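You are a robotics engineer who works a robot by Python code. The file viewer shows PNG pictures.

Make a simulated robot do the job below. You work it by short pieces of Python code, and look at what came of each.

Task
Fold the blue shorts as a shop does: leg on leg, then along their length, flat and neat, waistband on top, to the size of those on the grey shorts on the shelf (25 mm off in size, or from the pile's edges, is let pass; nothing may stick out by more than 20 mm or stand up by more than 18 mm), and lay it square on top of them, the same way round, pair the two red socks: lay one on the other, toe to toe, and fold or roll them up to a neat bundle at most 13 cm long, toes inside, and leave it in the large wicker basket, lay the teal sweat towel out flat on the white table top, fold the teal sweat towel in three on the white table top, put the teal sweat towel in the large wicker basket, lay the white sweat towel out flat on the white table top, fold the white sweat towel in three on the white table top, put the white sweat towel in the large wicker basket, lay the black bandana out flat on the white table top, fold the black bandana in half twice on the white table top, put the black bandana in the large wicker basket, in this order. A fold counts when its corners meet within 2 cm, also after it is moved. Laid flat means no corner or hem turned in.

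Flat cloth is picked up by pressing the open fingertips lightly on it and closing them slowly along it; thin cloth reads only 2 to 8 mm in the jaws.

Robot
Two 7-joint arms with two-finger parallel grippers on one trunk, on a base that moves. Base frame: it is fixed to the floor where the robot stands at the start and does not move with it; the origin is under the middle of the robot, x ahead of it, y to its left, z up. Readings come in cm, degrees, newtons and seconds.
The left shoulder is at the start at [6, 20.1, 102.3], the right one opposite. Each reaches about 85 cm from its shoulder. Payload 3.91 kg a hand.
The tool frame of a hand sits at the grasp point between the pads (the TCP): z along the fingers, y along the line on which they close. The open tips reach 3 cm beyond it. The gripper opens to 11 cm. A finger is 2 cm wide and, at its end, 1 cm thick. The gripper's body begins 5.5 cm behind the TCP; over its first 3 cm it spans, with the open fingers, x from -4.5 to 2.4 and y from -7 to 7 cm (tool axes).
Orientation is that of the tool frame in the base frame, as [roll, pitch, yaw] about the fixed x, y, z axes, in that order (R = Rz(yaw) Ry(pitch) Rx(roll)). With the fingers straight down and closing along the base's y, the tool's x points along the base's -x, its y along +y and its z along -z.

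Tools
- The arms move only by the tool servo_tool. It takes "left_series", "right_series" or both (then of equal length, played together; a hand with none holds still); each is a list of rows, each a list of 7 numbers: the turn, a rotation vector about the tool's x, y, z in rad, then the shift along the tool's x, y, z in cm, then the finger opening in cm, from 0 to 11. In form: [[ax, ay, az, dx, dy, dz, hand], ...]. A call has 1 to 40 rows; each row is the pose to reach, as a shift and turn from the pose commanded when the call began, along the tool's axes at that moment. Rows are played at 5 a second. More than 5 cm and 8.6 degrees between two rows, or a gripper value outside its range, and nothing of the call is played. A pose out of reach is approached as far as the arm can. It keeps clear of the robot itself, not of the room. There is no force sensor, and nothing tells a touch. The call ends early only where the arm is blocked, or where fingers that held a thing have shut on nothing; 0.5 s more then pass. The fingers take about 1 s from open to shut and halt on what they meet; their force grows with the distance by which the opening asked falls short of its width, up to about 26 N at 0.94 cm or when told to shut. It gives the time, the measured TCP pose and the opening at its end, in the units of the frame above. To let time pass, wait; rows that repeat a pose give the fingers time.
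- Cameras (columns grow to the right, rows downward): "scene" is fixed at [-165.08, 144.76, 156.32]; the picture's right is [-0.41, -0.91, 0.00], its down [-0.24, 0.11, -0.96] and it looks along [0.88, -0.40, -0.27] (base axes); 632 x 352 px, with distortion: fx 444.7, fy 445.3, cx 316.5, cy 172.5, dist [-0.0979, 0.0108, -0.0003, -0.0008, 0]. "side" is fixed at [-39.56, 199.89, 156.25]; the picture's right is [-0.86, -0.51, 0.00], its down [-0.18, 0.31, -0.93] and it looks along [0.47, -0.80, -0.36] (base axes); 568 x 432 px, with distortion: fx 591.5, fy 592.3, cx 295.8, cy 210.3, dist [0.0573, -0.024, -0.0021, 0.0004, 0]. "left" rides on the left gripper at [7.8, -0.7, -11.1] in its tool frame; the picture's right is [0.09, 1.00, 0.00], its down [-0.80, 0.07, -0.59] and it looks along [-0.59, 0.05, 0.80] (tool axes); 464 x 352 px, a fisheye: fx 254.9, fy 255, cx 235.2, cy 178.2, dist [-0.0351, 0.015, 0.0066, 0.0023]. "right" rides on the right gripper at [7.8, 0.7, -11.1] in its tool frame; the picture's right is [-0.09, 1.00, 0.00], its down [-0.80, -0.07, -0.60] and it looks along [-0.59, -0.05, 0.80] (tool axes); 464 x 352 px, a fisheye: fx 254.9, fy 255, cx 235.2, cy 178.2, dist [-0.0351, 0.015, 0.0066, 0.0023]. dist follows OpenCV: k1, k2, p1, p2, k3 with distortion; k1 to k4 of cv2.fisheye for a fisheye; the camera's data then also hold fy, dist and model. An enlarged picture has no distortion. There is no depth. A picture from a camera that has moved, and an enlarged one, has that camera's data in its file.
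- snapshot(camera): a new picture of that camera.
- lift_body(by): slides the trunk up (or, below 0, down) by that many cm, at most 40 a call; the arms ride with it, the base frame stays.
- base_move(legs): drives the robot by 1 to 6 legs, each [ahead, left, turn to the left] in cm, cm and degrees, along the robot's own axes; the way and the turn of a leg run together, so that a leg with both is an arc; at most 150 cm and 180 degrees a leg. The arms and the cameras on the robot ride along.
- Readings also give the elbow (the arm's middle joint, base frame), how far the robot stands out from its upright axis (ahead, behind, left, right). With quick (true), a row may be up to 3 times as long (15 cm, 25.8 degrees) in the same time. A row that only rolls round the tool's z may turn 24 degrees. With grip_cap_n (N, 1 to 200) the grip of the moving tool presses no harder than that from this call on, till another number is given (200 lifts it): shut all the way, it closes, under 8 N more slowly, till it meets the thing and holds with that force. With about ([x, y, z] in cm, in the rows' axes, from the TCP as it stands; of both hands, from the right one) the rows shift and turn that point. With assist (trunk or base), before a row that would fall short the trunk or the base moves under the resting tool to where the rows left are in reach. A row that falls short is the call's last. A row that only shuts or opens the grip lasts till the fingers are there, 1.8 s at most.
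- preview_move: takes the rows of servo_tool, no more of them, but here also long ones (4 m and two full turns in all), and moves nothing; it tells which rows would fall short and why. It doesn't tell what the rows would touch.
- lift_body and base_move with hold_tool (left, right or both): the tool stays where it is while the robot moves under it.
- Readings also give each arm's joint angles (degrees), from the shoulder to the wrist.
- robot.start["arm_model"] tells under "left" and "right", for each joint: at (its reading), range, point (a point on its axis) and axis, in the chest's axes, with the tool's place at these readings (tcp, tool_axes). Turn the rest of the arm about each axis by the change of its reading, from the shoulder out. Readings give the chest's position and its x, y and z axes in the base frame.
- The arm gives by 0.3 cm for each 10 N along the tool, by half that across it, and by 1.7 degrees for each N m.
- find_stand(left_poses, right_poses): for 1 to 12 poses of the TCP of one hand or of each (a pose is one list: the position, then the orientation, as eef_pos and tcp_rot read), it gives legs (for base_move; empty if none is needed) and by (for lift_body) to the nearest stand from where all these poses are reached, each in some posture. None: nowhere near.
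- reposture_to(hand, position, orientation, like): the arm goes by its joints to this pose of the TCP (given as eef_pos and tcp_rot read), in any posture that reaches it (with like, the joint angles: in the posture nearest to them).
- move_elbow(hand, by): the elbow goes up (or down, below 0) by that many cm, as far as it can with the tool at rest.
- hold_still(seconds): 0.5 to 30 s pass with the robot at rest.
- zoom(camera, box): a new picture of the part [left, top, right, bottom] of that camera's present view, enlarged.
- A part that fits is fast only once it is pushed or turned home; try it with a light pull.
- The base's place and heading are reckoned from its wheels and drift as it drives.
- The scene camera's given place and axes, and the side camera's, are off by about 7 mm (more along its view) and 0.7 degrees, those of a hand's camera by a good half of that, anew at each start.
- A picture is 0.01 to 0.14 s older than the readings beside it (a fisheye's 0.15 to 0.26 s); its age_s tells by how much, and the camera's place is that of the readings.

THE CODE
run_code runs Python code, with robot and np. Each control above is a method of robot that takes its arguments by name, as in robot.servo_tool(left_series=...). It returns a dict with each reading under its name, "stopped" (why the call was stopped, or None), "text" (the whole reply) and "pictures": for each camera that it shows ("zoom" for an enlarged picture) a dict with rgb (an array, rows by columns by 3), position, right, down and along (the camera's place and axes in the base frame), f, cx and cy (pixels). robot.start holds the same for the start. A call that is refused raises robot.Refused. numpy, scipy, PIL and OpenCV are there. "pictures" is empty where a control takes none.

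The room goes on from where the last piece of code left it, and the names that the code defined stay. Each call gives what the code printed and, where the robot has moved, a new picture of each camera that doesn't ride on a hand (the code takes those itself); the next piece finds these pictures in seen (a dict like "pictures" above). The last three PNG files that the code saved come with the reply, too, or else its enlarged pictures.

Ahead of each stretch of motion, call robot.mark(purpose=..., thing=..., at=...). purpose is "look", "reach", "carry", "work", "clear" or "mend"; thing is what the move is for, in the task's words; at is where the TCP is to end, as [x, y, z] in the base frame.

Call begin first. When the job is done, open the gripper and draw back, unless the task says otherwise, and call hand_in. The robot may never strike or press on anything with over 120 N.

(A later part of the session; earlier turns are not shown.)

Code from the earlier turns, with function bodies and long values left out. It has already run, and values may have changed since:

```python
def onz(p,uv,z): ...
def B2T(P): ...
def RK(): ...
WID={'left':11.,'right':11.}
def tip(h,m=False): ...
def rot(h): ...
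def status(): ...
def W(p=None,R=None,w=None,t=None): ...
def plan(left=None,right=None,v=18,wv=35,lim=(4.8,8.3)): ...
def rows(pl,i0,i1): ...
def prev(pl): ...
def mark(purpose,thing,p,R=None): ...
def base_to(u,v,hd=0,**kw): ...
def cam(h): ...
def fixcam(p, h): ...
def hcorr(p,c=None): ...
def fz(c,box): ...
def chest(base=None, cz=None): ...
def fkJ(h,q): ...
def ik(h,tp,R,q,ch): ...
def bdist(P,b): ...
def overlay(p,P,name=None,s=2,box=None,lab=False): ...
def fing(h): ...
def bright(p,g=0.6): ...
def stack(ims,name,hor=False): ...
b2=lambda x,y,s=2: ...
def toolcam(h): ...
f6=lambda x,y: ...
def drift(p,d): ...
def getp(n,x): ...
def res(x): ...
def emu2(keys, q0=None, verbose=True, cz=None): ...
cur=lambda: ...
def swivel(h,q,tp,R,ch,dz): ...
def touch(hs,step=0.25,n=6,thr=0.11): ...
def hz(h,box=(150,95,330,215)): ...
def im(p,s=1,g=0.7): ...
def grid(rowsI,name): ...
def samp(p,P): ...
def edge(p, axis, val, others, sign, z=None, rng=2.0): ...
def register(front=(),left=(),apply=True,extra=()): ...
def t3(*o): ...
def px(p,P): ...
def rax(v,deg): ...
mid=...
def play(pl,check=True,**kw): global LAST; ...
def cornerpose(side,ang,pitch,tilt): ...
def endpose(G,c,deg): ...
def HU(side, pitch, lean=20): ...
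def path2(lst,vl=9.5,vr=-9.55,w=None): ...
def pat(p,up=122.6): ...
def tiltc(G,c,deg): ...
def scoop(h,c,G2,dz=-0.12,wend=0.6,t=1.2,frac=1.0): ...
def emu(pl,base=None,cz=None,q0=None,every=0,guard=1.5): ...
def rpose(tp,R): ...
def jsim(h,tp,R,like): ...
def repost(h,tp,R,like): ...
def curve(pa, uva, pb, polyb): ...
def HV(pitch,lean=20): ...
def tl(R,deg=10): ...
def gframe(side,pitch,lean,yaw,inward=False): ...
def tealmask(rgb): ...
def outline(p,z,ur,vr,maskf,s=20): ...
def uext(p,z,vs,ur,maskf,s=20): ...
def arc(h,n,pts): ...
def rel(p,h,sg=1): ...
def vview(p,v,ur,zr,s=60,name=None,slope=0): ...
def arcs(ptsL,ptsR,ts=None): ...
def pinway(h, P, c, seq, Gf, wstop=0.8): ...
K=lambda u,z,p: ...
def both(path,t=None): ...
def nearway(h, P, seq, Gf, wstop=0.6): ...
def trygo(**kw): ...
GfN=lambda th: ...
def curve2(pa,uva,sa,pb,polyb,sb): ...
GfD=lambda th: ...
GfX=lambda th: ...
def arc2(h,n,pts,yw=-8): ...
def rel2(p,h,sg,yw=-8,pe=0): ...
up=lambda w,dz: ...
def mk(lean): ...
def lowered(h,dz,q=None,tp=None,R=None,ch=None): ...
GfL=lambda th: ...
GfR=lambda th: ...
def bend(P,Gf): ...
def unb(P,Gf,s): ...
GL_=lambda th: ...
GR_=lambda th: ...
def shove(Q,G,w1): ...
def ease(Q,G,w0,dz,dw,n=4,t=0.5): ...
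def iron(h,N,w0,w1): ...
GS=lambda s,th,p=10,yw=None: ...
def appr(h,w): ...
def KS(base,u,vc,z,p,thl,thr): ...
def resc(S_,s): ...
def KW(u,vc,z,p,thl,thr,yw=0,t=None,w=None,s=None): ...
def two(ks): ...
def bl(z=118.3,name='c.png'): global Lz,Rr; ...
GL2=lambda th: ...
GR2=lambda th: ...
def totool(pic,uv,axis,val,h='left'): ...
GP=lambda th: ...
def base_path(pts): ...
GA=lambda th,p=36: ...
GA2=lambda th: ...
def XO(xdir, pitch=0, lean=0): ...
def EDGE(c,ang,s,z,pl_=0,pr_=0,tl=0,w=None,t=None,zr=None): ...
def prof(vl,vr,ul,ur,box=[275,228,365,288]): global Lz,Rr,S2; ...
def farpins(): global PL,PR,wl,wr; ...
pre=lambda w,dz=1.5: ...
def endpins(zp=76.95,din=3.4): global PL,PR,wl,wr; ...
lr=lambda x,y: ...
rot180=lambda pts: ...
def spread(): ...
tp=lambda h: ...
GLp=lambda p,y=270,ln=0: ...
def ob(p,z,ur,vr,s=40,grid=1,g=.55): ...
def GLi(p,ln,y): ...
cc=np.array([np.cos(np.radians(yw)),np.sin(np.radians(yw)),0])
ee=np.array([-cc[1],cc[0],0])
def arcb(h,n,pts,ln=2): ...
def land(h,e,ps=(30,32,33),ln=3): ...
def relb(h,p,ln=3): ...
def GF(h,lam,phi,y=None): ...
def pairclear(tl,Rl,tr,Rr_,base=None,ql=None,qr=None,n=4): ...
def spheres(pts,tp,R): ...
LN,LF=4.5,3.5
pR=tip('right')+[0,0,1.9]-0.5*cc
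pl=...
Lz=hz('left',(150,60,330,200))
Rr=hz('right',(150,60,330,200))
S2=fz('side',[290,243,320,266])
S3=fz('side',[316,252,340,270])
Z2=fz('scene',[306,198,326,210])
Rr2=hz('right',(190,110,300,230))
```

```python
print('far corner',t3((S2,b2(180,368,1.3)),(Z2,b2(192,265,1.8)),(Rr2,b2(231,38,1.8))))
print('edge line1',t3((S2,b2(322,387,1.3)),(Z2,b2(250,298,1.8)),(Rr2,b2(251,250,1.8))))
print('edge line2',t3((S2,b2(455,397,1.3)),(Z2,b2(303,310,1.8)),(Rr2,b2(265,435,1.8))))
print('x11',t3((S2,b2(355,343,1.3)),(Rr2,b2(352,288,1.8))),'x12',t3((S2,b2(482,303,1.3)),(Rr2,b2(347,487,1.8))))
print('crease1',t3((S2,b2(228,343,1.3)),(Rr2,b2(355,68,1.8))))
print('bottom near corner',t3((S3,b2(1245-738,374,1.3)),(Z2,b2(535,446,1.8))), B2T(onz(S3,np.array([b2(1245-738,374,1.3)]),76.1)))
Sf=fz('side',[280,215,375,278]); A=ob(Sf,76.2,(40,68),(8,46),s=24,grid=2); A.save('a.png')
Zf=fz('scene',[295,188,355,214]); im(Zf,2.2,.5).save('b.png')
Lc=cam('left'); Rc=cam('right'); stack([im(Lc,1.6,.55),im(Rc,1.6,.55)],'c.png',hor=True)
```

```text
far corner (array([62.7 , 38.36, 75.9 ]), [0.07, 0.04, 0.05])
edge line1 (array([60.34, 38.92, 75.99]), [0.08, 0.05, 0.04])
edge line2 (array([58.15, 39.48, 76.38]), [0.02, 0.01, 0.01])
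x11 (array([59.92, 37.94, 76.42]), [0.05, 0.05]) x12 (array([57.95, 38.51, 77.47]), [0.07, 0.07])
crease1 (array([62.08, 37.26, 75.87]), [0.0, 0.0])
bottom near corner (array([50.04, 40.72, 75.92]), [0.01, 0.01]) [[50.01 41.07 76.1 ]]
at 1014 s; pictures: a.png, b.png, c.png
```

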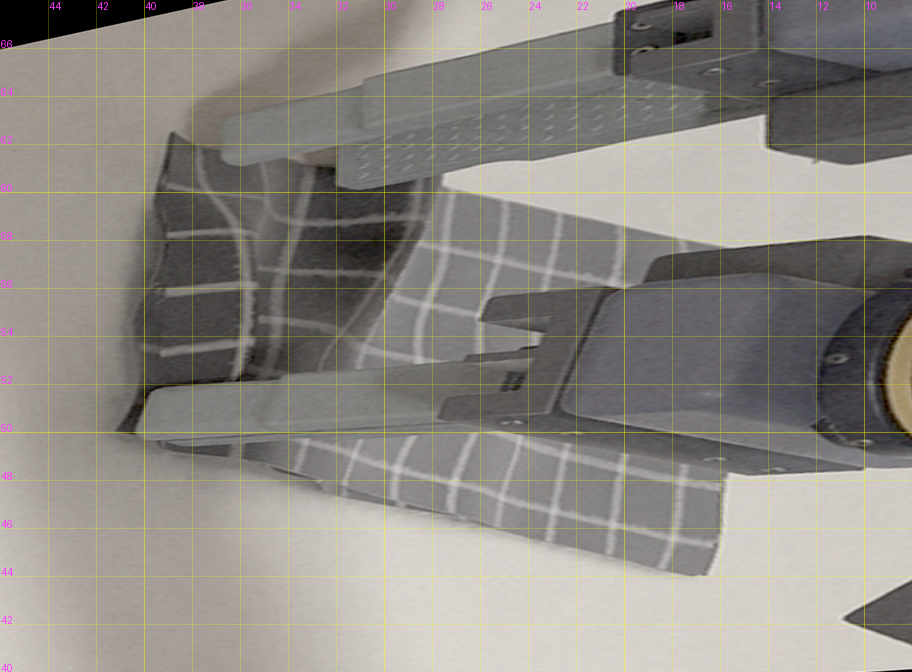

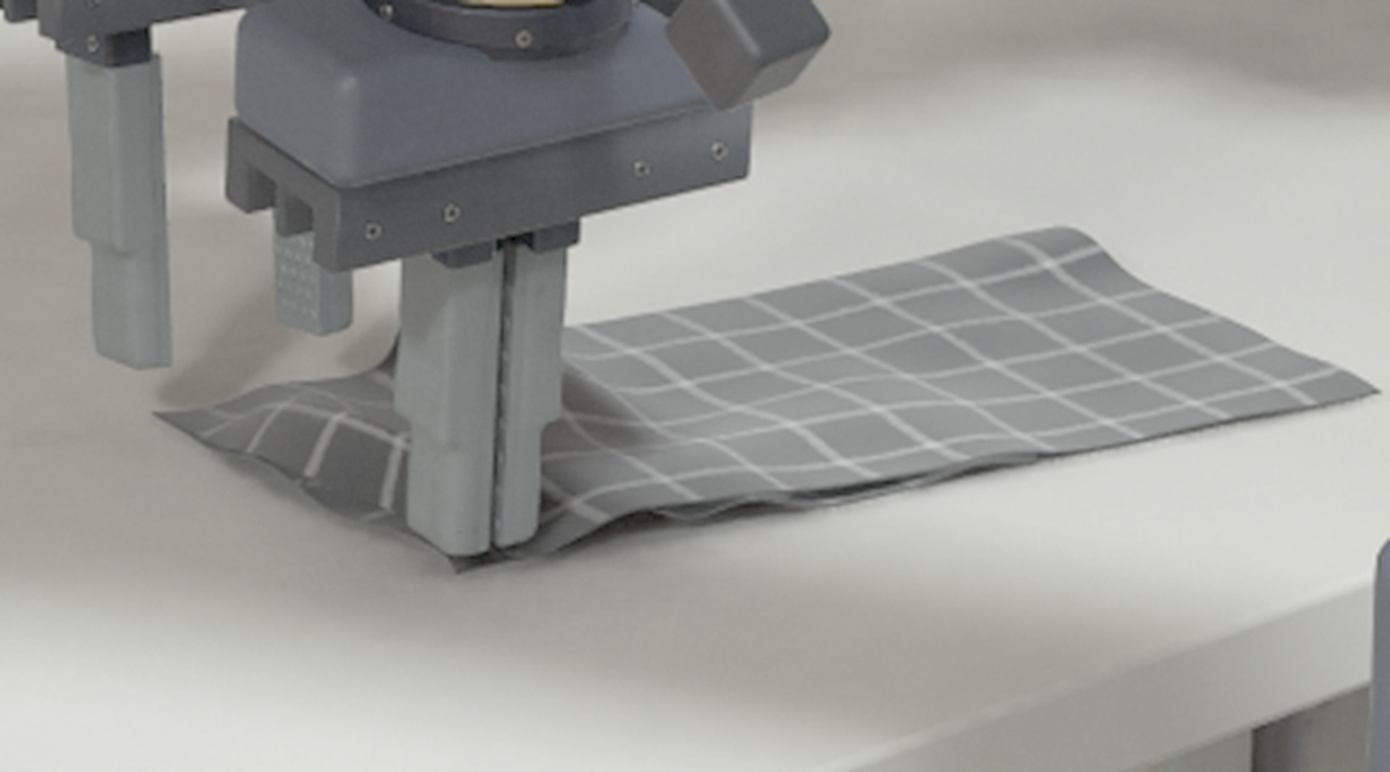

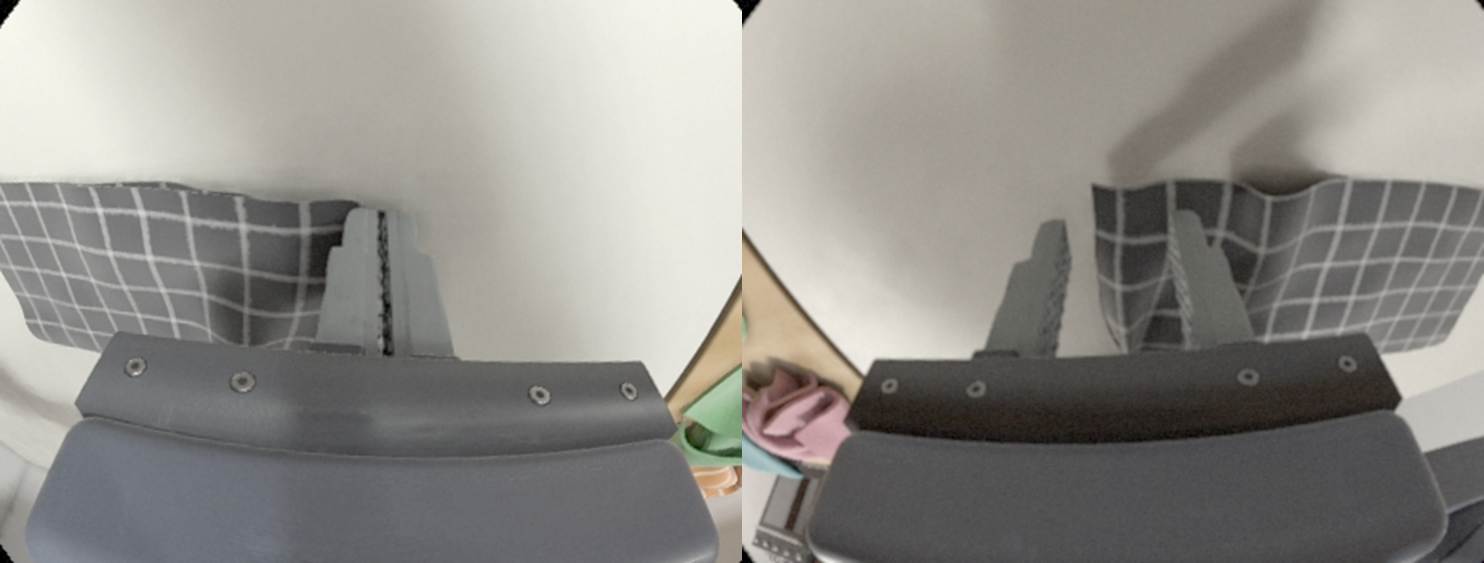

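```python
yr=-13; er=np.array([-np.sin(np.radians(yr)),np.cos(np.radians(yr)),0])
Eg=np.array([61.25,38.7,0]); c0=Eg-1.25*er+[0,0,75.87]
Rg=GF('right',2.5,0,yr)
wf=[W(c0+[0,0,1.0],Rg,4.0,.5),W(c0,Rg,4.0,.7)]
pl=plan(right=wf); emu(pl,guard=0.8)
mark('mend','black bandana',c0,Rg)
try: play(pl)
except RuntimeError as e: print(e)
status()
S2=fz('side',[285,235,345,275]); Z2=fz('scene',[292,185,332,212])
Rr=hz('right',(150,60,330,200))
stack([im(S2,1.4,.55),im(Z2,1.4,.55)],'a.png',hor=True); im(Rr,1.6,.5).save('b.png')
```

```text
right rows 8 q [ -20.   90.   43.   42.  -62.   78. -112.] elbow [ 45.  12. 106.] wrist [62. 37. 99.] err 0.01 {'shelf': 6.9, 'table': 7.7}
arm-arm 2.1
t 1016.2 base [ 7.1  21.26] -0.5 chest z 102.47
  left tip [50.74 39.78 76.68] dev [-0.02  0.   -0.03] 0.17 w 0.2 elbow [ 34.78  58.47 122.3 ] q [22.8, 43.8, 27.9, 114.9, -67.8, 38.7, 44.8]
  right tip [60.91 37.52 76.15] dev [-0.06  0.04  0.28] 0.1 w 3.9 elbow [ 44.72  11.92 106.8 ] q [-20.1, 89.4, 42.6, 42.7, -61.3, 77.7, -111.3]
at 1016 s; pictures: scene, side, a.png, b.png
```

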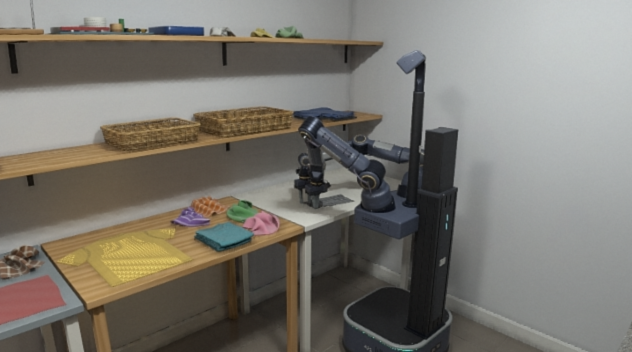

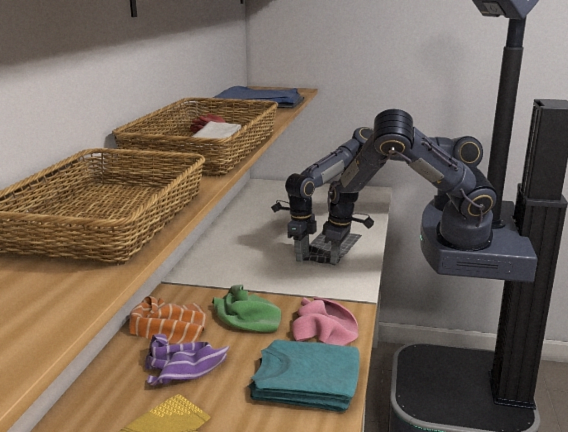

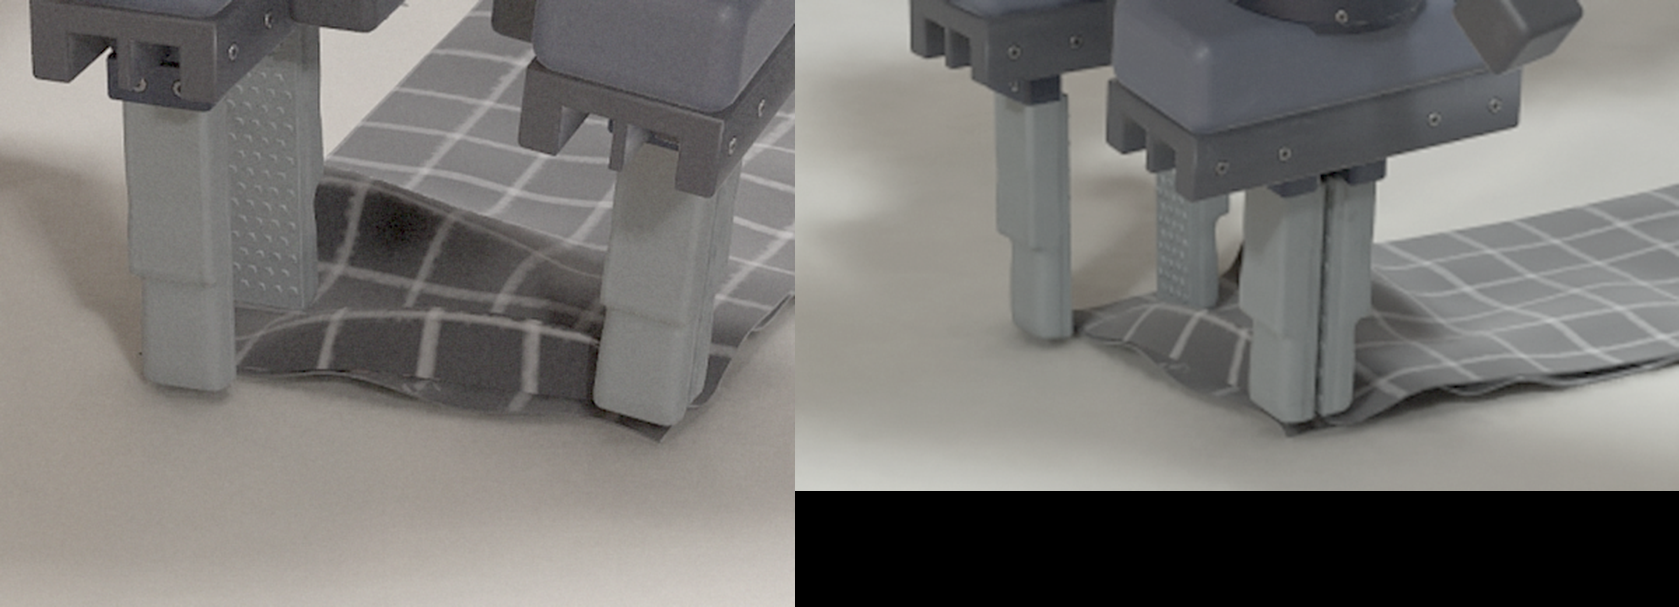

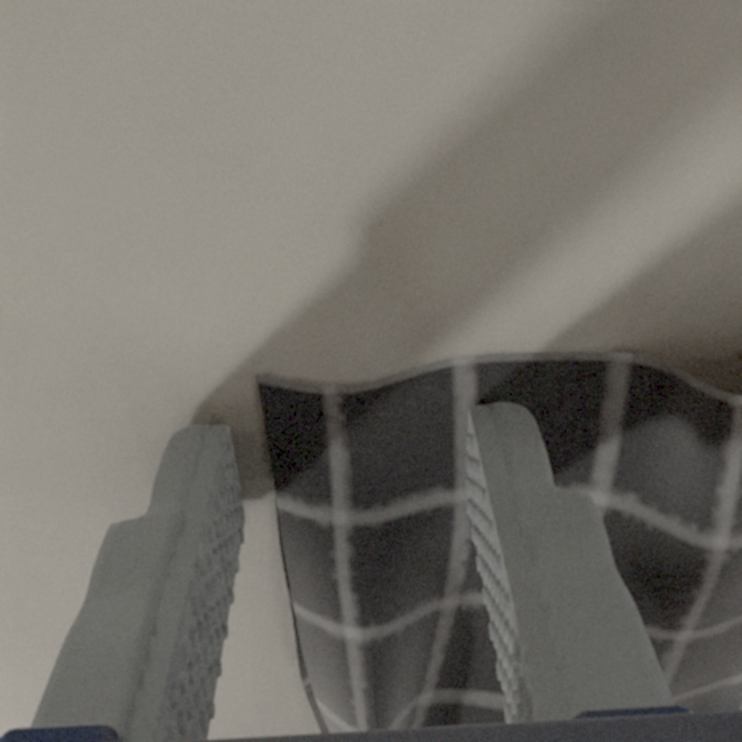

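```python
pl=plan(right=[W(c0,Rg,2.8,.6),W(c0,Rg,1.7,.6),W(c0,Rg,0.8,.6),W(c0+[0,0,0.1],Rg,0,.5)])
try: play(pl)
except RuntimeError as e: print(e)
status()
S2=fz('side',[285,235,345,275]); Z2=fz('scene',[292,185,332,212])
Rr=hz('right',(150,60,330,200)); Rr2=hz('right',(205,105,275,175))
stack([im(S2,1.4,.55),im(Z2,1.4,.55)],'a.png',hor=True); stack([im(Rr,1.5,.5),im(Rr2,1.5,.45)],'b.png',hor=True)
```

```text
t 1025.9 base [ 7.1  21.26] -0.5 chest z 102.46
  left tip [50.76 39.8  76.68] dev [-0.    0.02 -0.03] 0.17 w 0.2 elbow [ 34.78  58.47 122.3 ] q [22.8, 43.7, 27.9, 114.9, -67.8, 38.8, 44.8]
  right tip [60.96 37.49 76.15] dev [-0.01  0.01  0.18] 0.32 w 0.24 elbow [ 44.67  12.05 106.9 ] q [-20.2, 89.2, 42.3, 42.7, -61.2, 77.6, -111.3]
at 1026 s; pictures: scene, side, a.png, b.png
```

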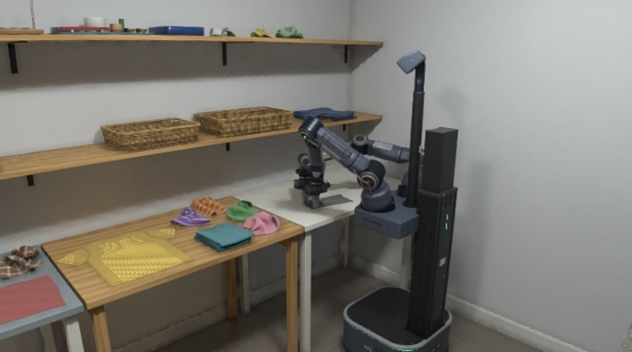

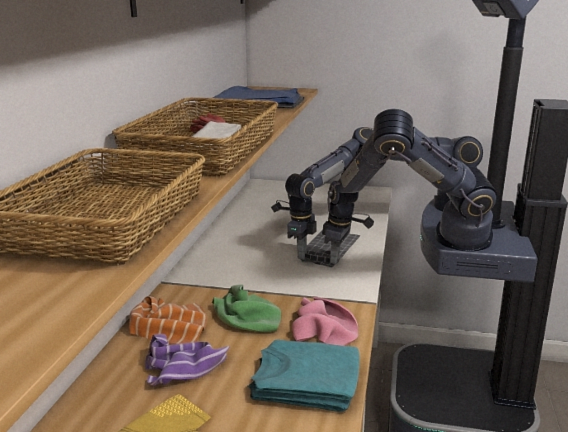

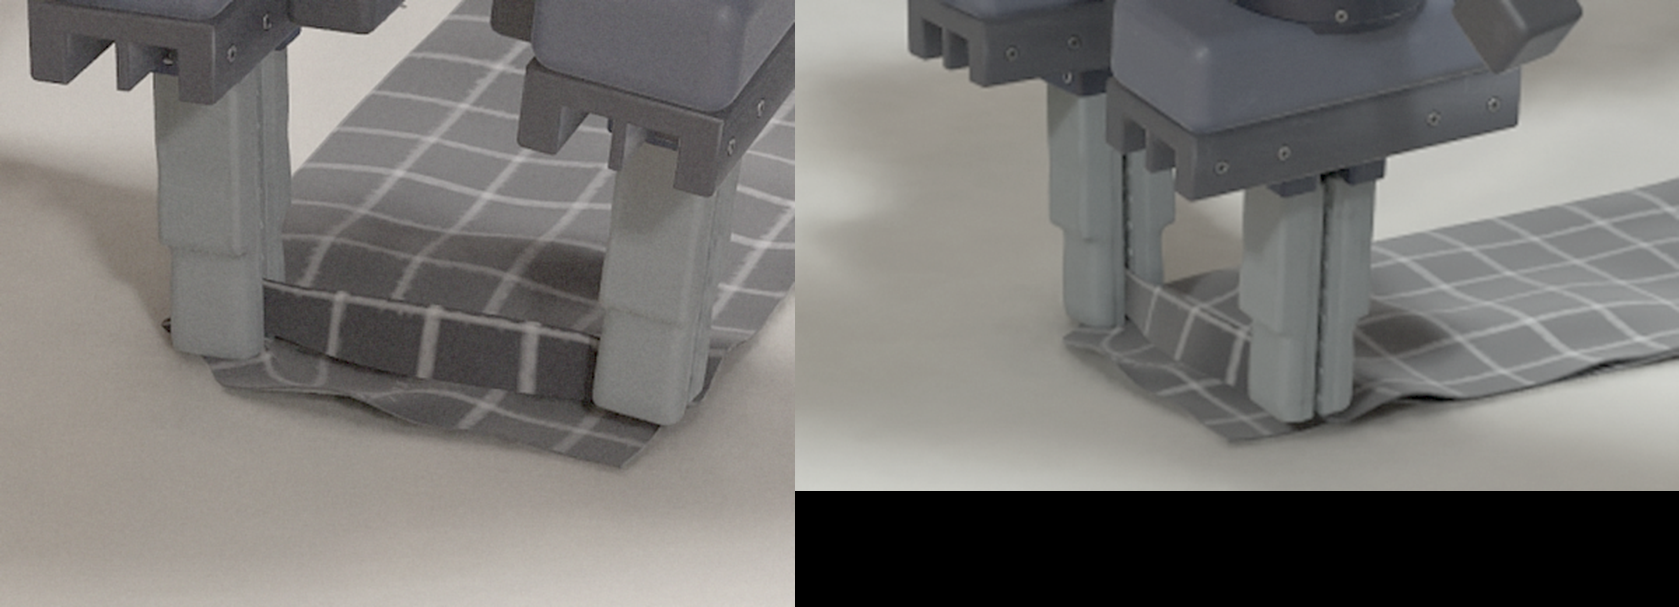

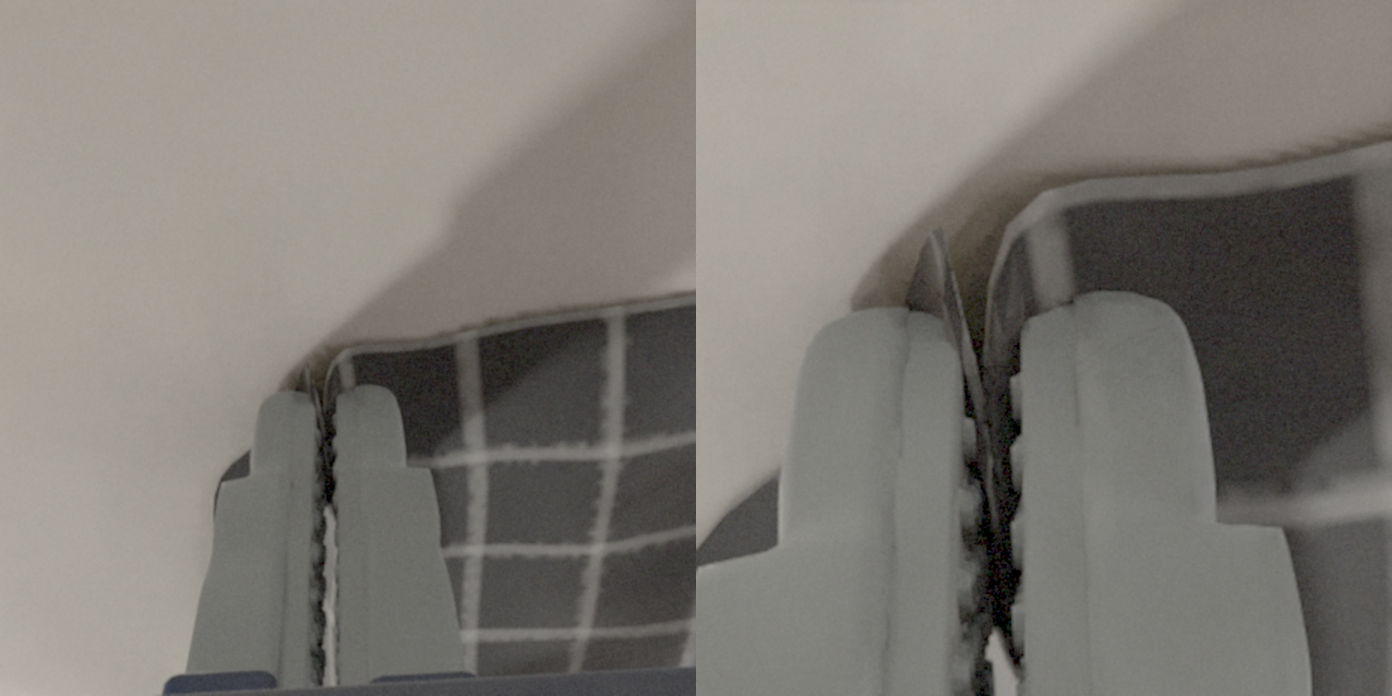

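```python
p0=tip('left')
wn=[W(p0+0.2*ee+[0,0,0.15],None,0.9,.4),W(p0+1.9*ee+[0,0,0.5],GF('left',9,-3),4.2,.9)]
pl=plan(left=wn); emu(pl,guard=0.8)
mark('mend','black bandana',wn[-1]['p'],wn[-1]['R'])
try: play(pl)
except RuntimeError as e: print(e)
status()
S2=fz('side',[285,235,345,275]); Z2=fz('scene',[292,185,332,212])
Lz=hz('left',(150,60,330,200))
stack([im(S2,1.4,.55),im(Z2,1.4,.55)],'a.png',hor=True); im(Lz,1.6,.5).save('b.png')
```

```text
left rows 9 q [ 27.  41.  28. 116. -68.  35.  41.] elbow [ 33.  60. 123.] wrist [ 48.  44. 100.] err 0.01 {}
arm-arm 2.2
t 1028.5 base [ 7.11 21.26] -0.5 chest z 102.46
  left tip [51.09 41.65 77.18] dev [-0.04  0.01 -0.03] 0.12 w 4.3 elbow [ 33.13  59.7  123.  ] q [26.7, 41.2, 28.0, 116.2, -68.2, 35.0, 41.8]
  right tip [60.96 37.48 76.15] dev [-0.01 -0.    0.18] 0.32 w 0.24 elbow [ 44.72  11.92 106.9 ] q [-20.2, 89.2, 42.3, 42.8, -61.1, 77.5, -111.3]
at 1029 s; pictures: scene, side, a.png, b.png
```

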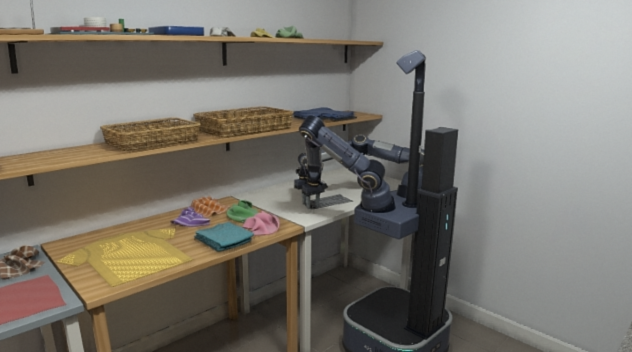

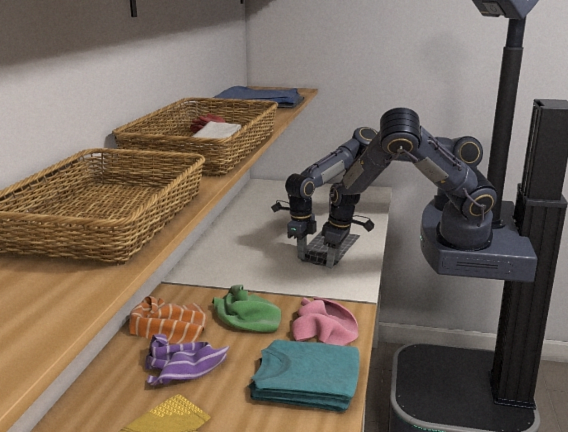

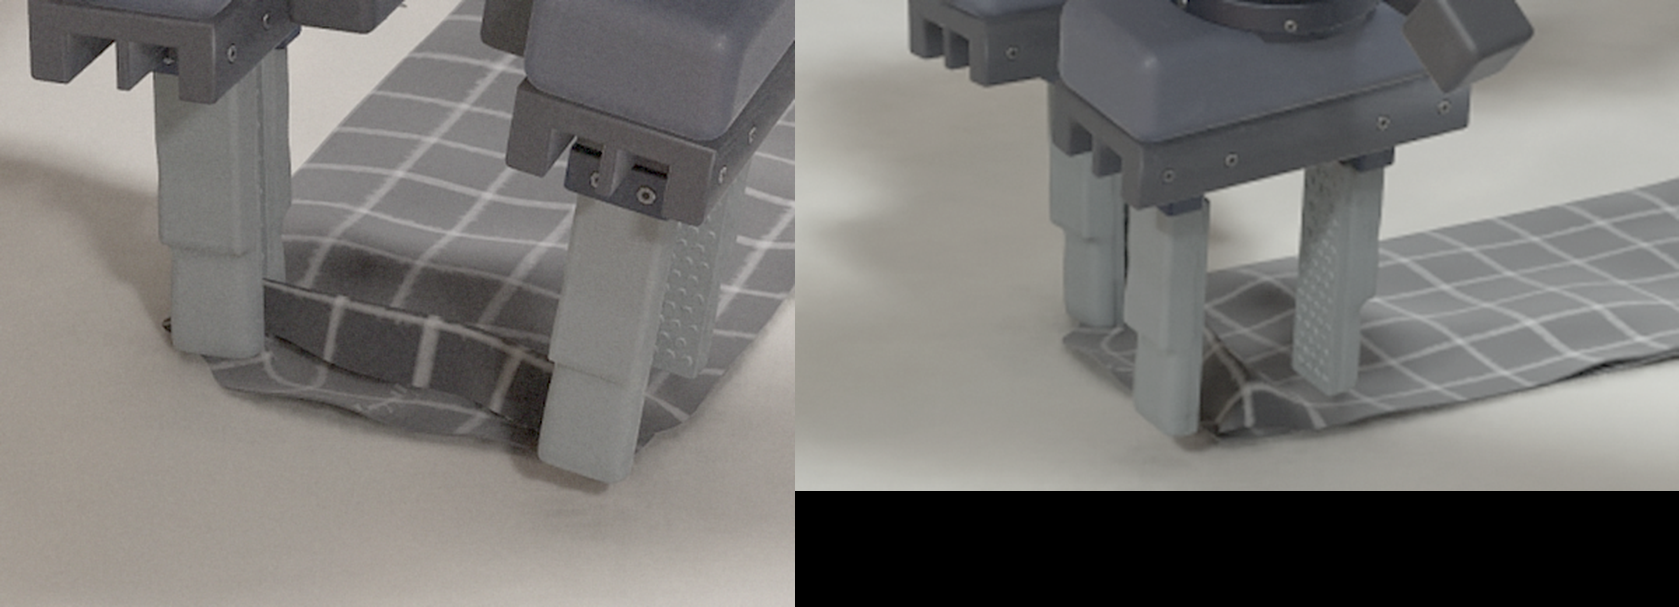

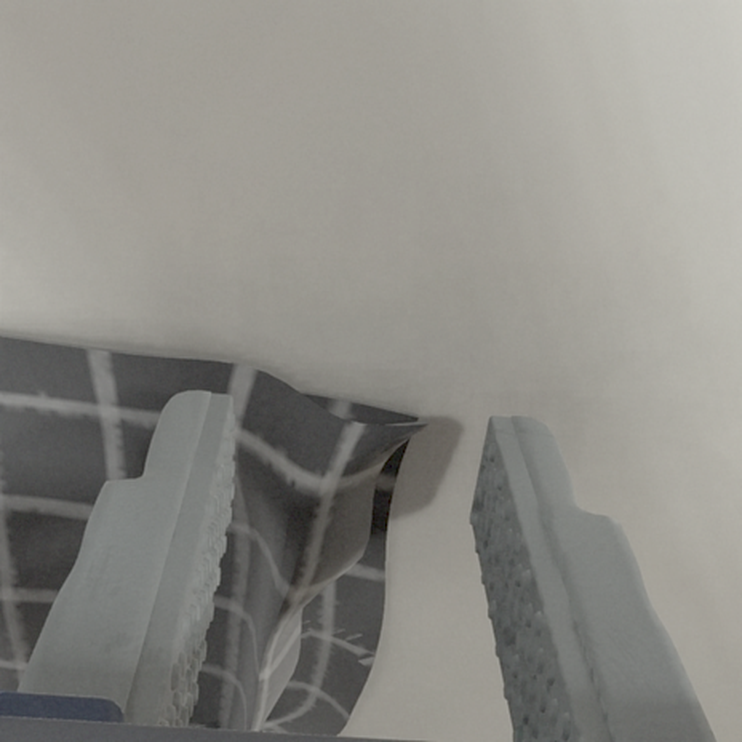

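```python
p0=tip('right'); p0[2]=76.15
wf=[W(p0-0.7*cc-0.8*ee+[0,0,2.4],GF('right',5,2),t=.7),W(p0-2.4*cc-2.8*ee+[0,0,6.2],GF('right',7,6),t=.9)]
p1=tip('left')
wn=[W(p1+[-0.1,0.3,0.6],GF('left',12,-4),4.8,.7),W(p1+[0.1,0.2,1.8],GF('left',15,-5),5.4,.9)]
pl=plan(left=wn,right=wf); emu(pl,guard=0.8)
mark('work','black bandana',wf[-1]['p'],wf[-1]['R'])
try: play(pl)
except RuntimeError as e: print(e)
status()
S2=fz('side',[285,225,355,275]); Z2=fz('scene',[292,180,337,212])
Lz=hz('left',(130,50,350,220)); Rr=hz('right',(130,50,350,220))
stack([im(S2,1.4,.55),im(Z2,1.4,.55)],'a.png',hor=True); stack([im(Lz,1.6,.5),im(Rr,1.6,.5)],'b.png',hor=True)
```

```text
left rows 10 q [ 30.  37.  29. 120. -71.  28.  43.] elbow [ 31.  60. 124.] wrist [ 46.  45. 102.] err 0.01 {}
right rows 10 q [ -12.   79.   48.   59.  -57.   76. -110.] elbow [ 45.   5. 111.] wrist [ 60.  32. 106.] err 0.03 {'shelf': 4.5}
arm-arm 3.2
t 1031.1 base [ 7.12 21.27] -0.5 chest z 102.52
  left tip [51.26 41.84 78.97] dev [ 0.02 -0.   -0.04] 0.15 w 5.4 elbow [ 30.81  60.12 124.7 ] q [29.3, 36.6, 28.3, 120.1, -70.5, 28.0, 43.3]
  right tip [57.97 35.24 82.3 ] dev [-0.09  0.03 -0.05] 0.31 w 0.23 elbow [ 45.38   5.16 111.2 ] q [-11.6, 78.4, 48.2, 59.9, -57.5, 75.9, -109.1]
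at 1031 s; pictures: scene, side, a.png, b.png
```

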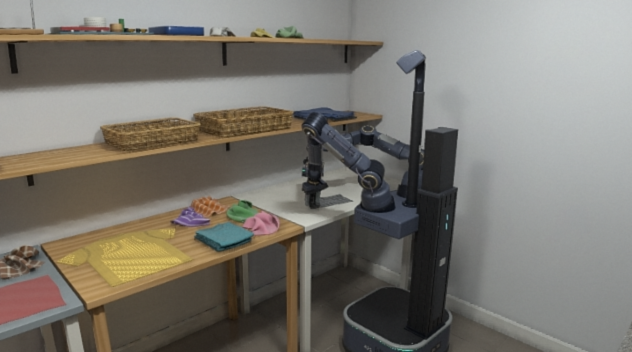

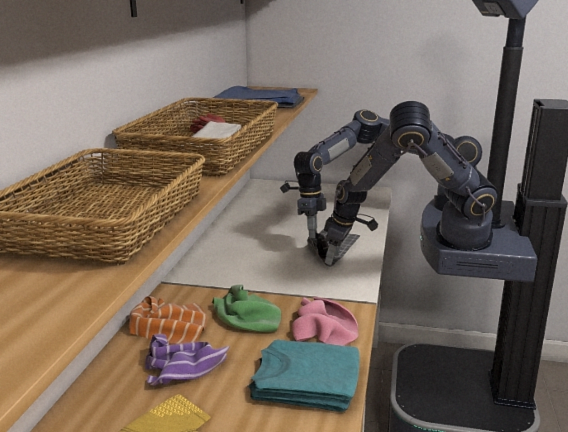

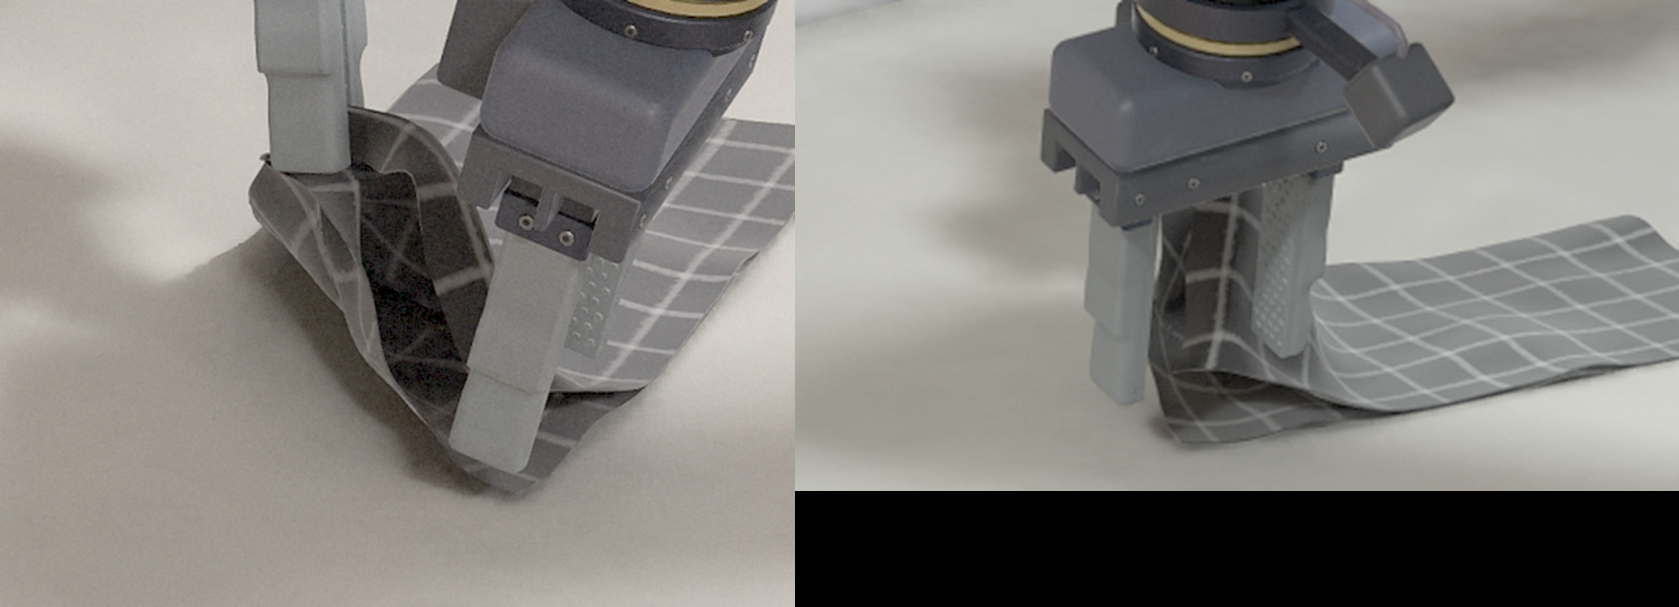

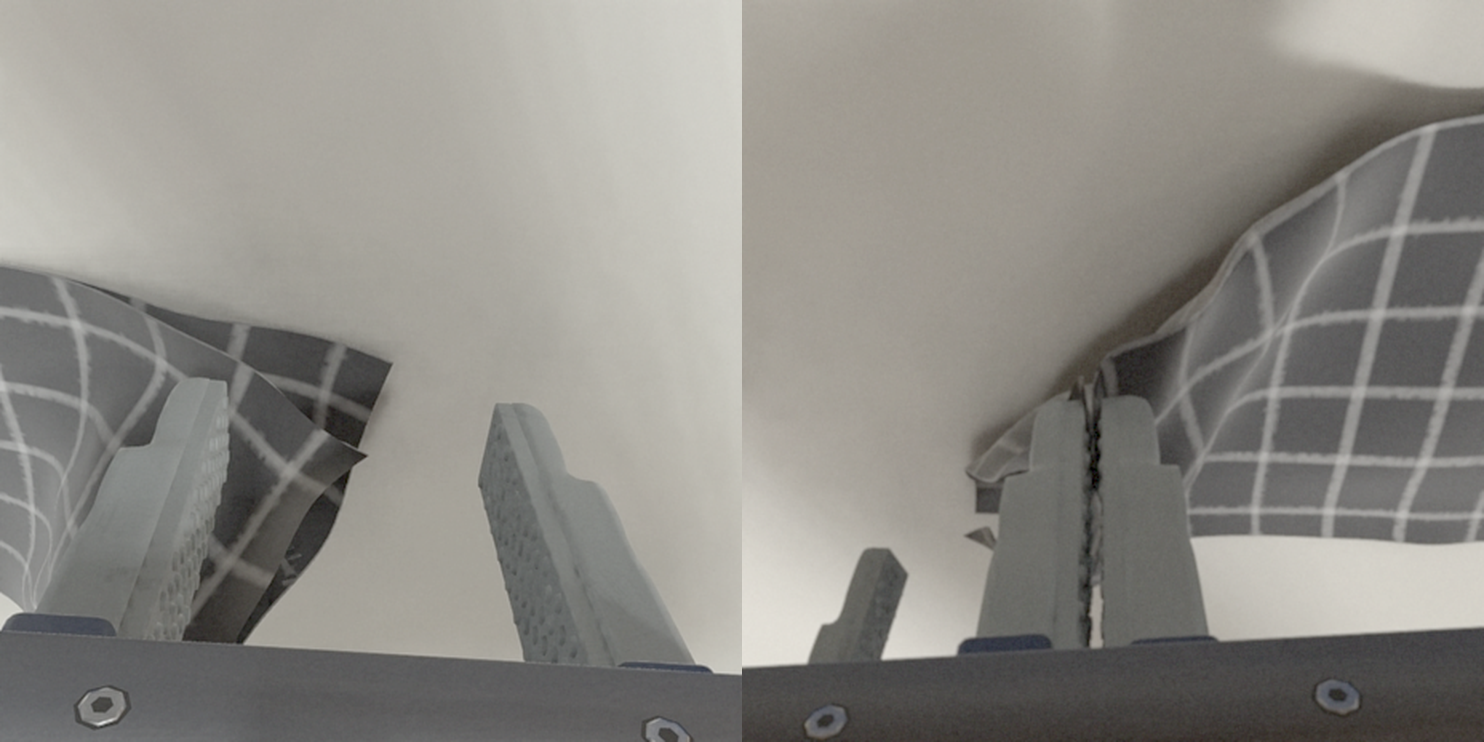

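```python
S3=fz('side',[305,240,345,270]); Z3=fz('scene',[302,194,328,210]); L3=hz('left',(170,100,280,230)); R3=hz('right',(160,150,240,230))
stack([im(S3,1.4,.42),im(Z3,1.4,.42)],'a.png',hor=True); stack([im(L3,1.6,.42),im(R3,1.6,.42)],'b.png',hor=True)
```

```text
at 1031 s; pictures: a.png, b.png
```

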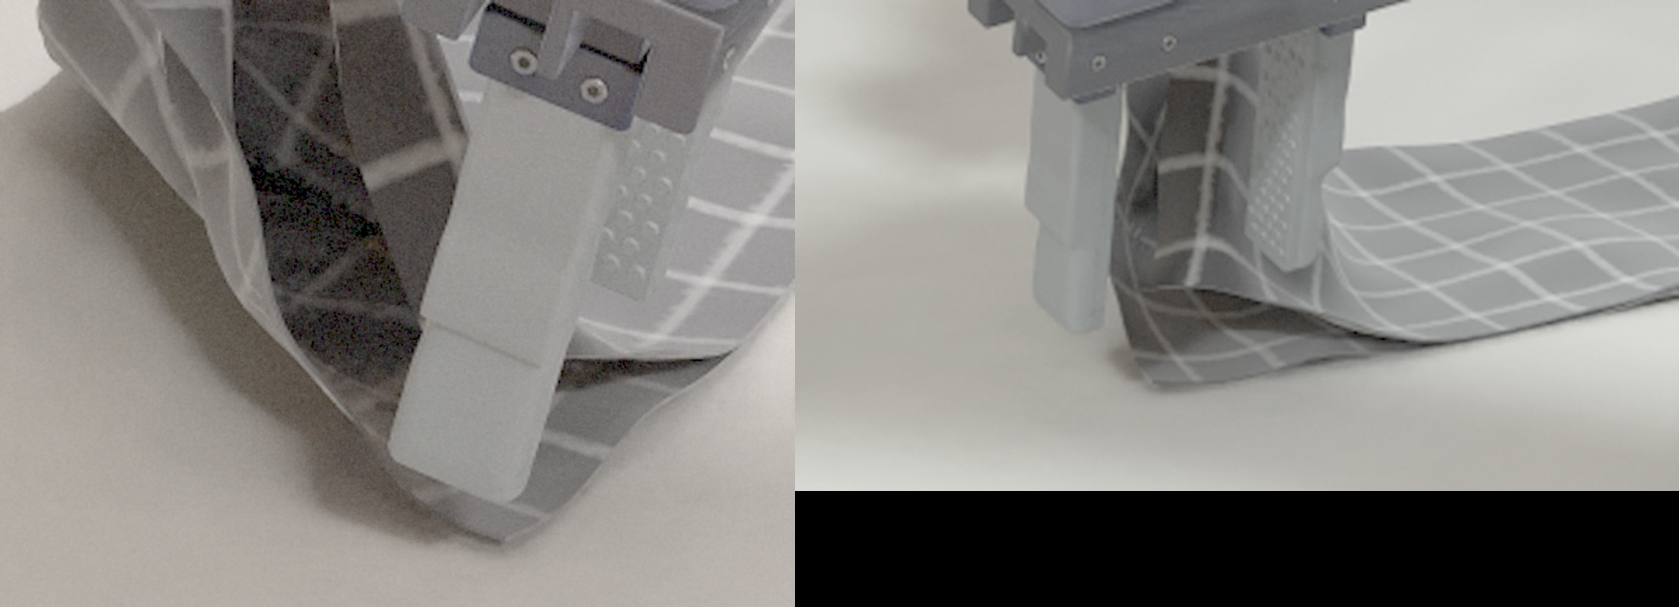

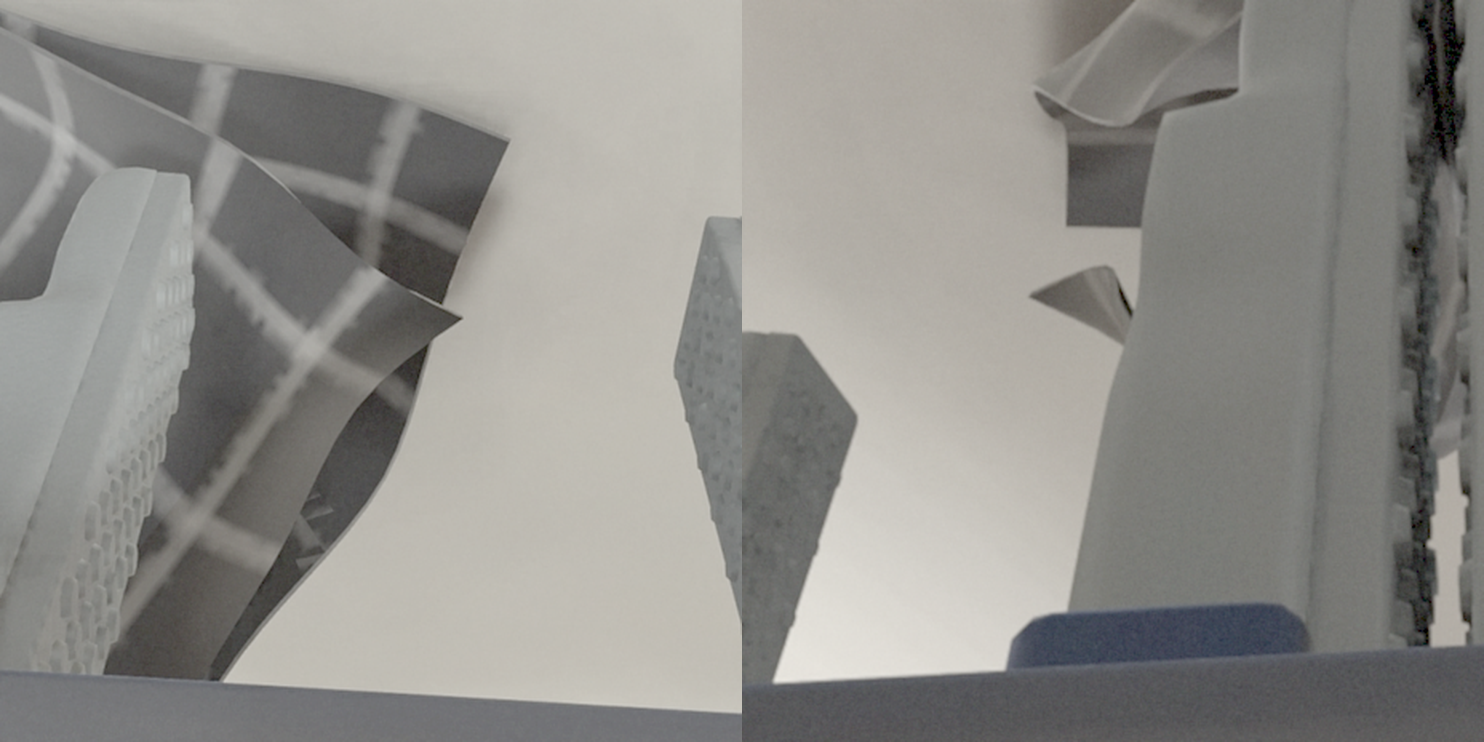

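```python
s_=lambda x,y:(S3,b2(x,y,1.4)); z_=lambda x,y:(Z3,b2(x-795,y,1.4)); l_=lambda x,y:(L3,b2(x,y,1.6)); r_=lambda x,y:(R3,b2(x-742,y,1.6))
print('bot corner',t3(s_(505,542),z_(1149,385),l_(510,141),r_(1067,226)), t3(l_(510,141),r_(1067,226)))
print('top corner',t3(z_(1142,290),l_(462,318),r_(1030,296)),t3(l_(462,318),r_(1030,296)))
print('bot edge line1',t3(z_(1136,353),l_(465,240)), t3(s_(410,492),l_(465,240)))
print('bot edge line2',t3(z_(1114,277),l_(413,402)), t3(s_(308,375),l_(413,402)))
print('top x11',t3(z_(1199,248),l_(312,350)),'top edge1',t3(z_(1158,255),l_(375,390)))
print('top hem line1',t3(z_(1192,285),l_(370,272)),'top hem line2',t3(z_(1268,297),l_(225,145)))
print('bot hem line1',t3(z_(1188,384),l_(407,103)),'bot hem line2',t3(z_(1280,367),l_(218,66)))
```

```text
bot corner (array([51.3 , 42.49, 76.23]), [0.12, 0.13, 0.21, 0.02]) (array([51.42, 42.43, 76.39]), [0.03, 0.03])
top corner (array([52.24, 41.96, 78.45]), [0.17, 0.15, 0.03]) (array([52.32, 41.95, 78.56]), [0.03, 0.03])
bot edge line1 (array([52.78, 41.69, 76.48]), [0.16, 0.16]) (array([52.77, 41.8 , 76.62]), [0.06, 0.06])
bot edge line2 (array([54.29, 41.01, 78.01]), [0.15, 0.15]) (array([54.44, 41.05, 78.04]), [0.01, 0.01])
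top x11 (array([52.  , 40.23, 79.21]), [0.18, 0.18]) top edge1 (array([52.94, 40.8 , 78.94]), [0.2, 0.2])
top hem line1 (array([51.51, 40.9 , 78.45]), [0.14, 0.14]) top hem line2 (array([50.05, 39.47, 78.08]), [0.02, 0.02])
bot hem line1 (array([51.27, 41.1 , 75.79]), [0.0, 0.0]) bot hem line2 (array([50.43, 38.76, 75.93]), [0.11, 0.11])
at 1031 s; pictures: none, as the robot has not moved
```

```python
yl=-17; el=np.array([-np.sin(np.radians(yl)),np.cos(np.radians(yl)),0])
Pn=np.array([51.65,39.1,76.17]); LN=10
G=lambda th:GF('left',LN,th,yl)
wn=pinway('left',Pn+[0,0,1.5],el,[(-3,4.8,.6)],G)+pinway('left',Pn,el,[(-1.5,4.4,.7),(-1.5,3.0,.6),(-1.5,1.9,.7)],G)
p0=tip('right'); Rr0=GF('right',9,7)
wf=[W(p0+[-0.2,0.15,-0.1],mid(rot('right'),Rr0,.5)),W(p0+[-0.35,0.3,-0.3],Rr0),W(),W()]
pl=plan(left=wn,right=wf); emu(pl,guard=0.8)
mark('reach','black bandana',wn[-1]['p'],wn[-1]['R'])
try: play(pl)
except RuntimeError as e: print(e)
status()
S2=fz('side',[295,232,350,273]); Z2=fz('scene',[298,190,332,212])
Lz=hz('left',(170,80,310,220)); Rr=hz('right',(130,80,300,240))
stack([im(S2,1.4,.45),im(Z2,1.4,.45)],'a.png',hor=True); stack([im(Lz,1.6,.45),im(Rr,1.6,.45)],'b.png',hor=True)
```

```text
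left rows 15 q [ 24.  44.  27. 115. -72.  35.  41.] elbow [ 35.  59. 122.] wrist [48. 42. 99.] err 0.04 {'table': 7.9}
right rows 15 q [ -11.   80.   49.   58.  -56.   77. -111.] elbow [ 46.   5. 110.] wrist [ 61.  32. 105.] err 0.01 {'shelf': 4.5}
arm-arm 2.3
t 1034.4 base [ 7.11 21.26] -0.5 chest z 102.44
  left tip [51.95 40.06 76.25] dev [0.02 0.05 0.1 ] 0.12 w 1.78 elbow [ 34.71  58.83 122.  ] q [24.1, 44.1, 27.4, 115.0, -72.1, 35.1, 41.3]
  right tip [57.65 35.46 82.  ] dev [-0.07 -0.05 -0.05] 0.34 w 0.23 elbow [ 45.59   4.86 110.6 ] q [-10.9, 79.1, 49.0, 59.7, -56.4, 75.8, -110.1]
at 1034 s; pictures: scene, side, a.png, b.png
```

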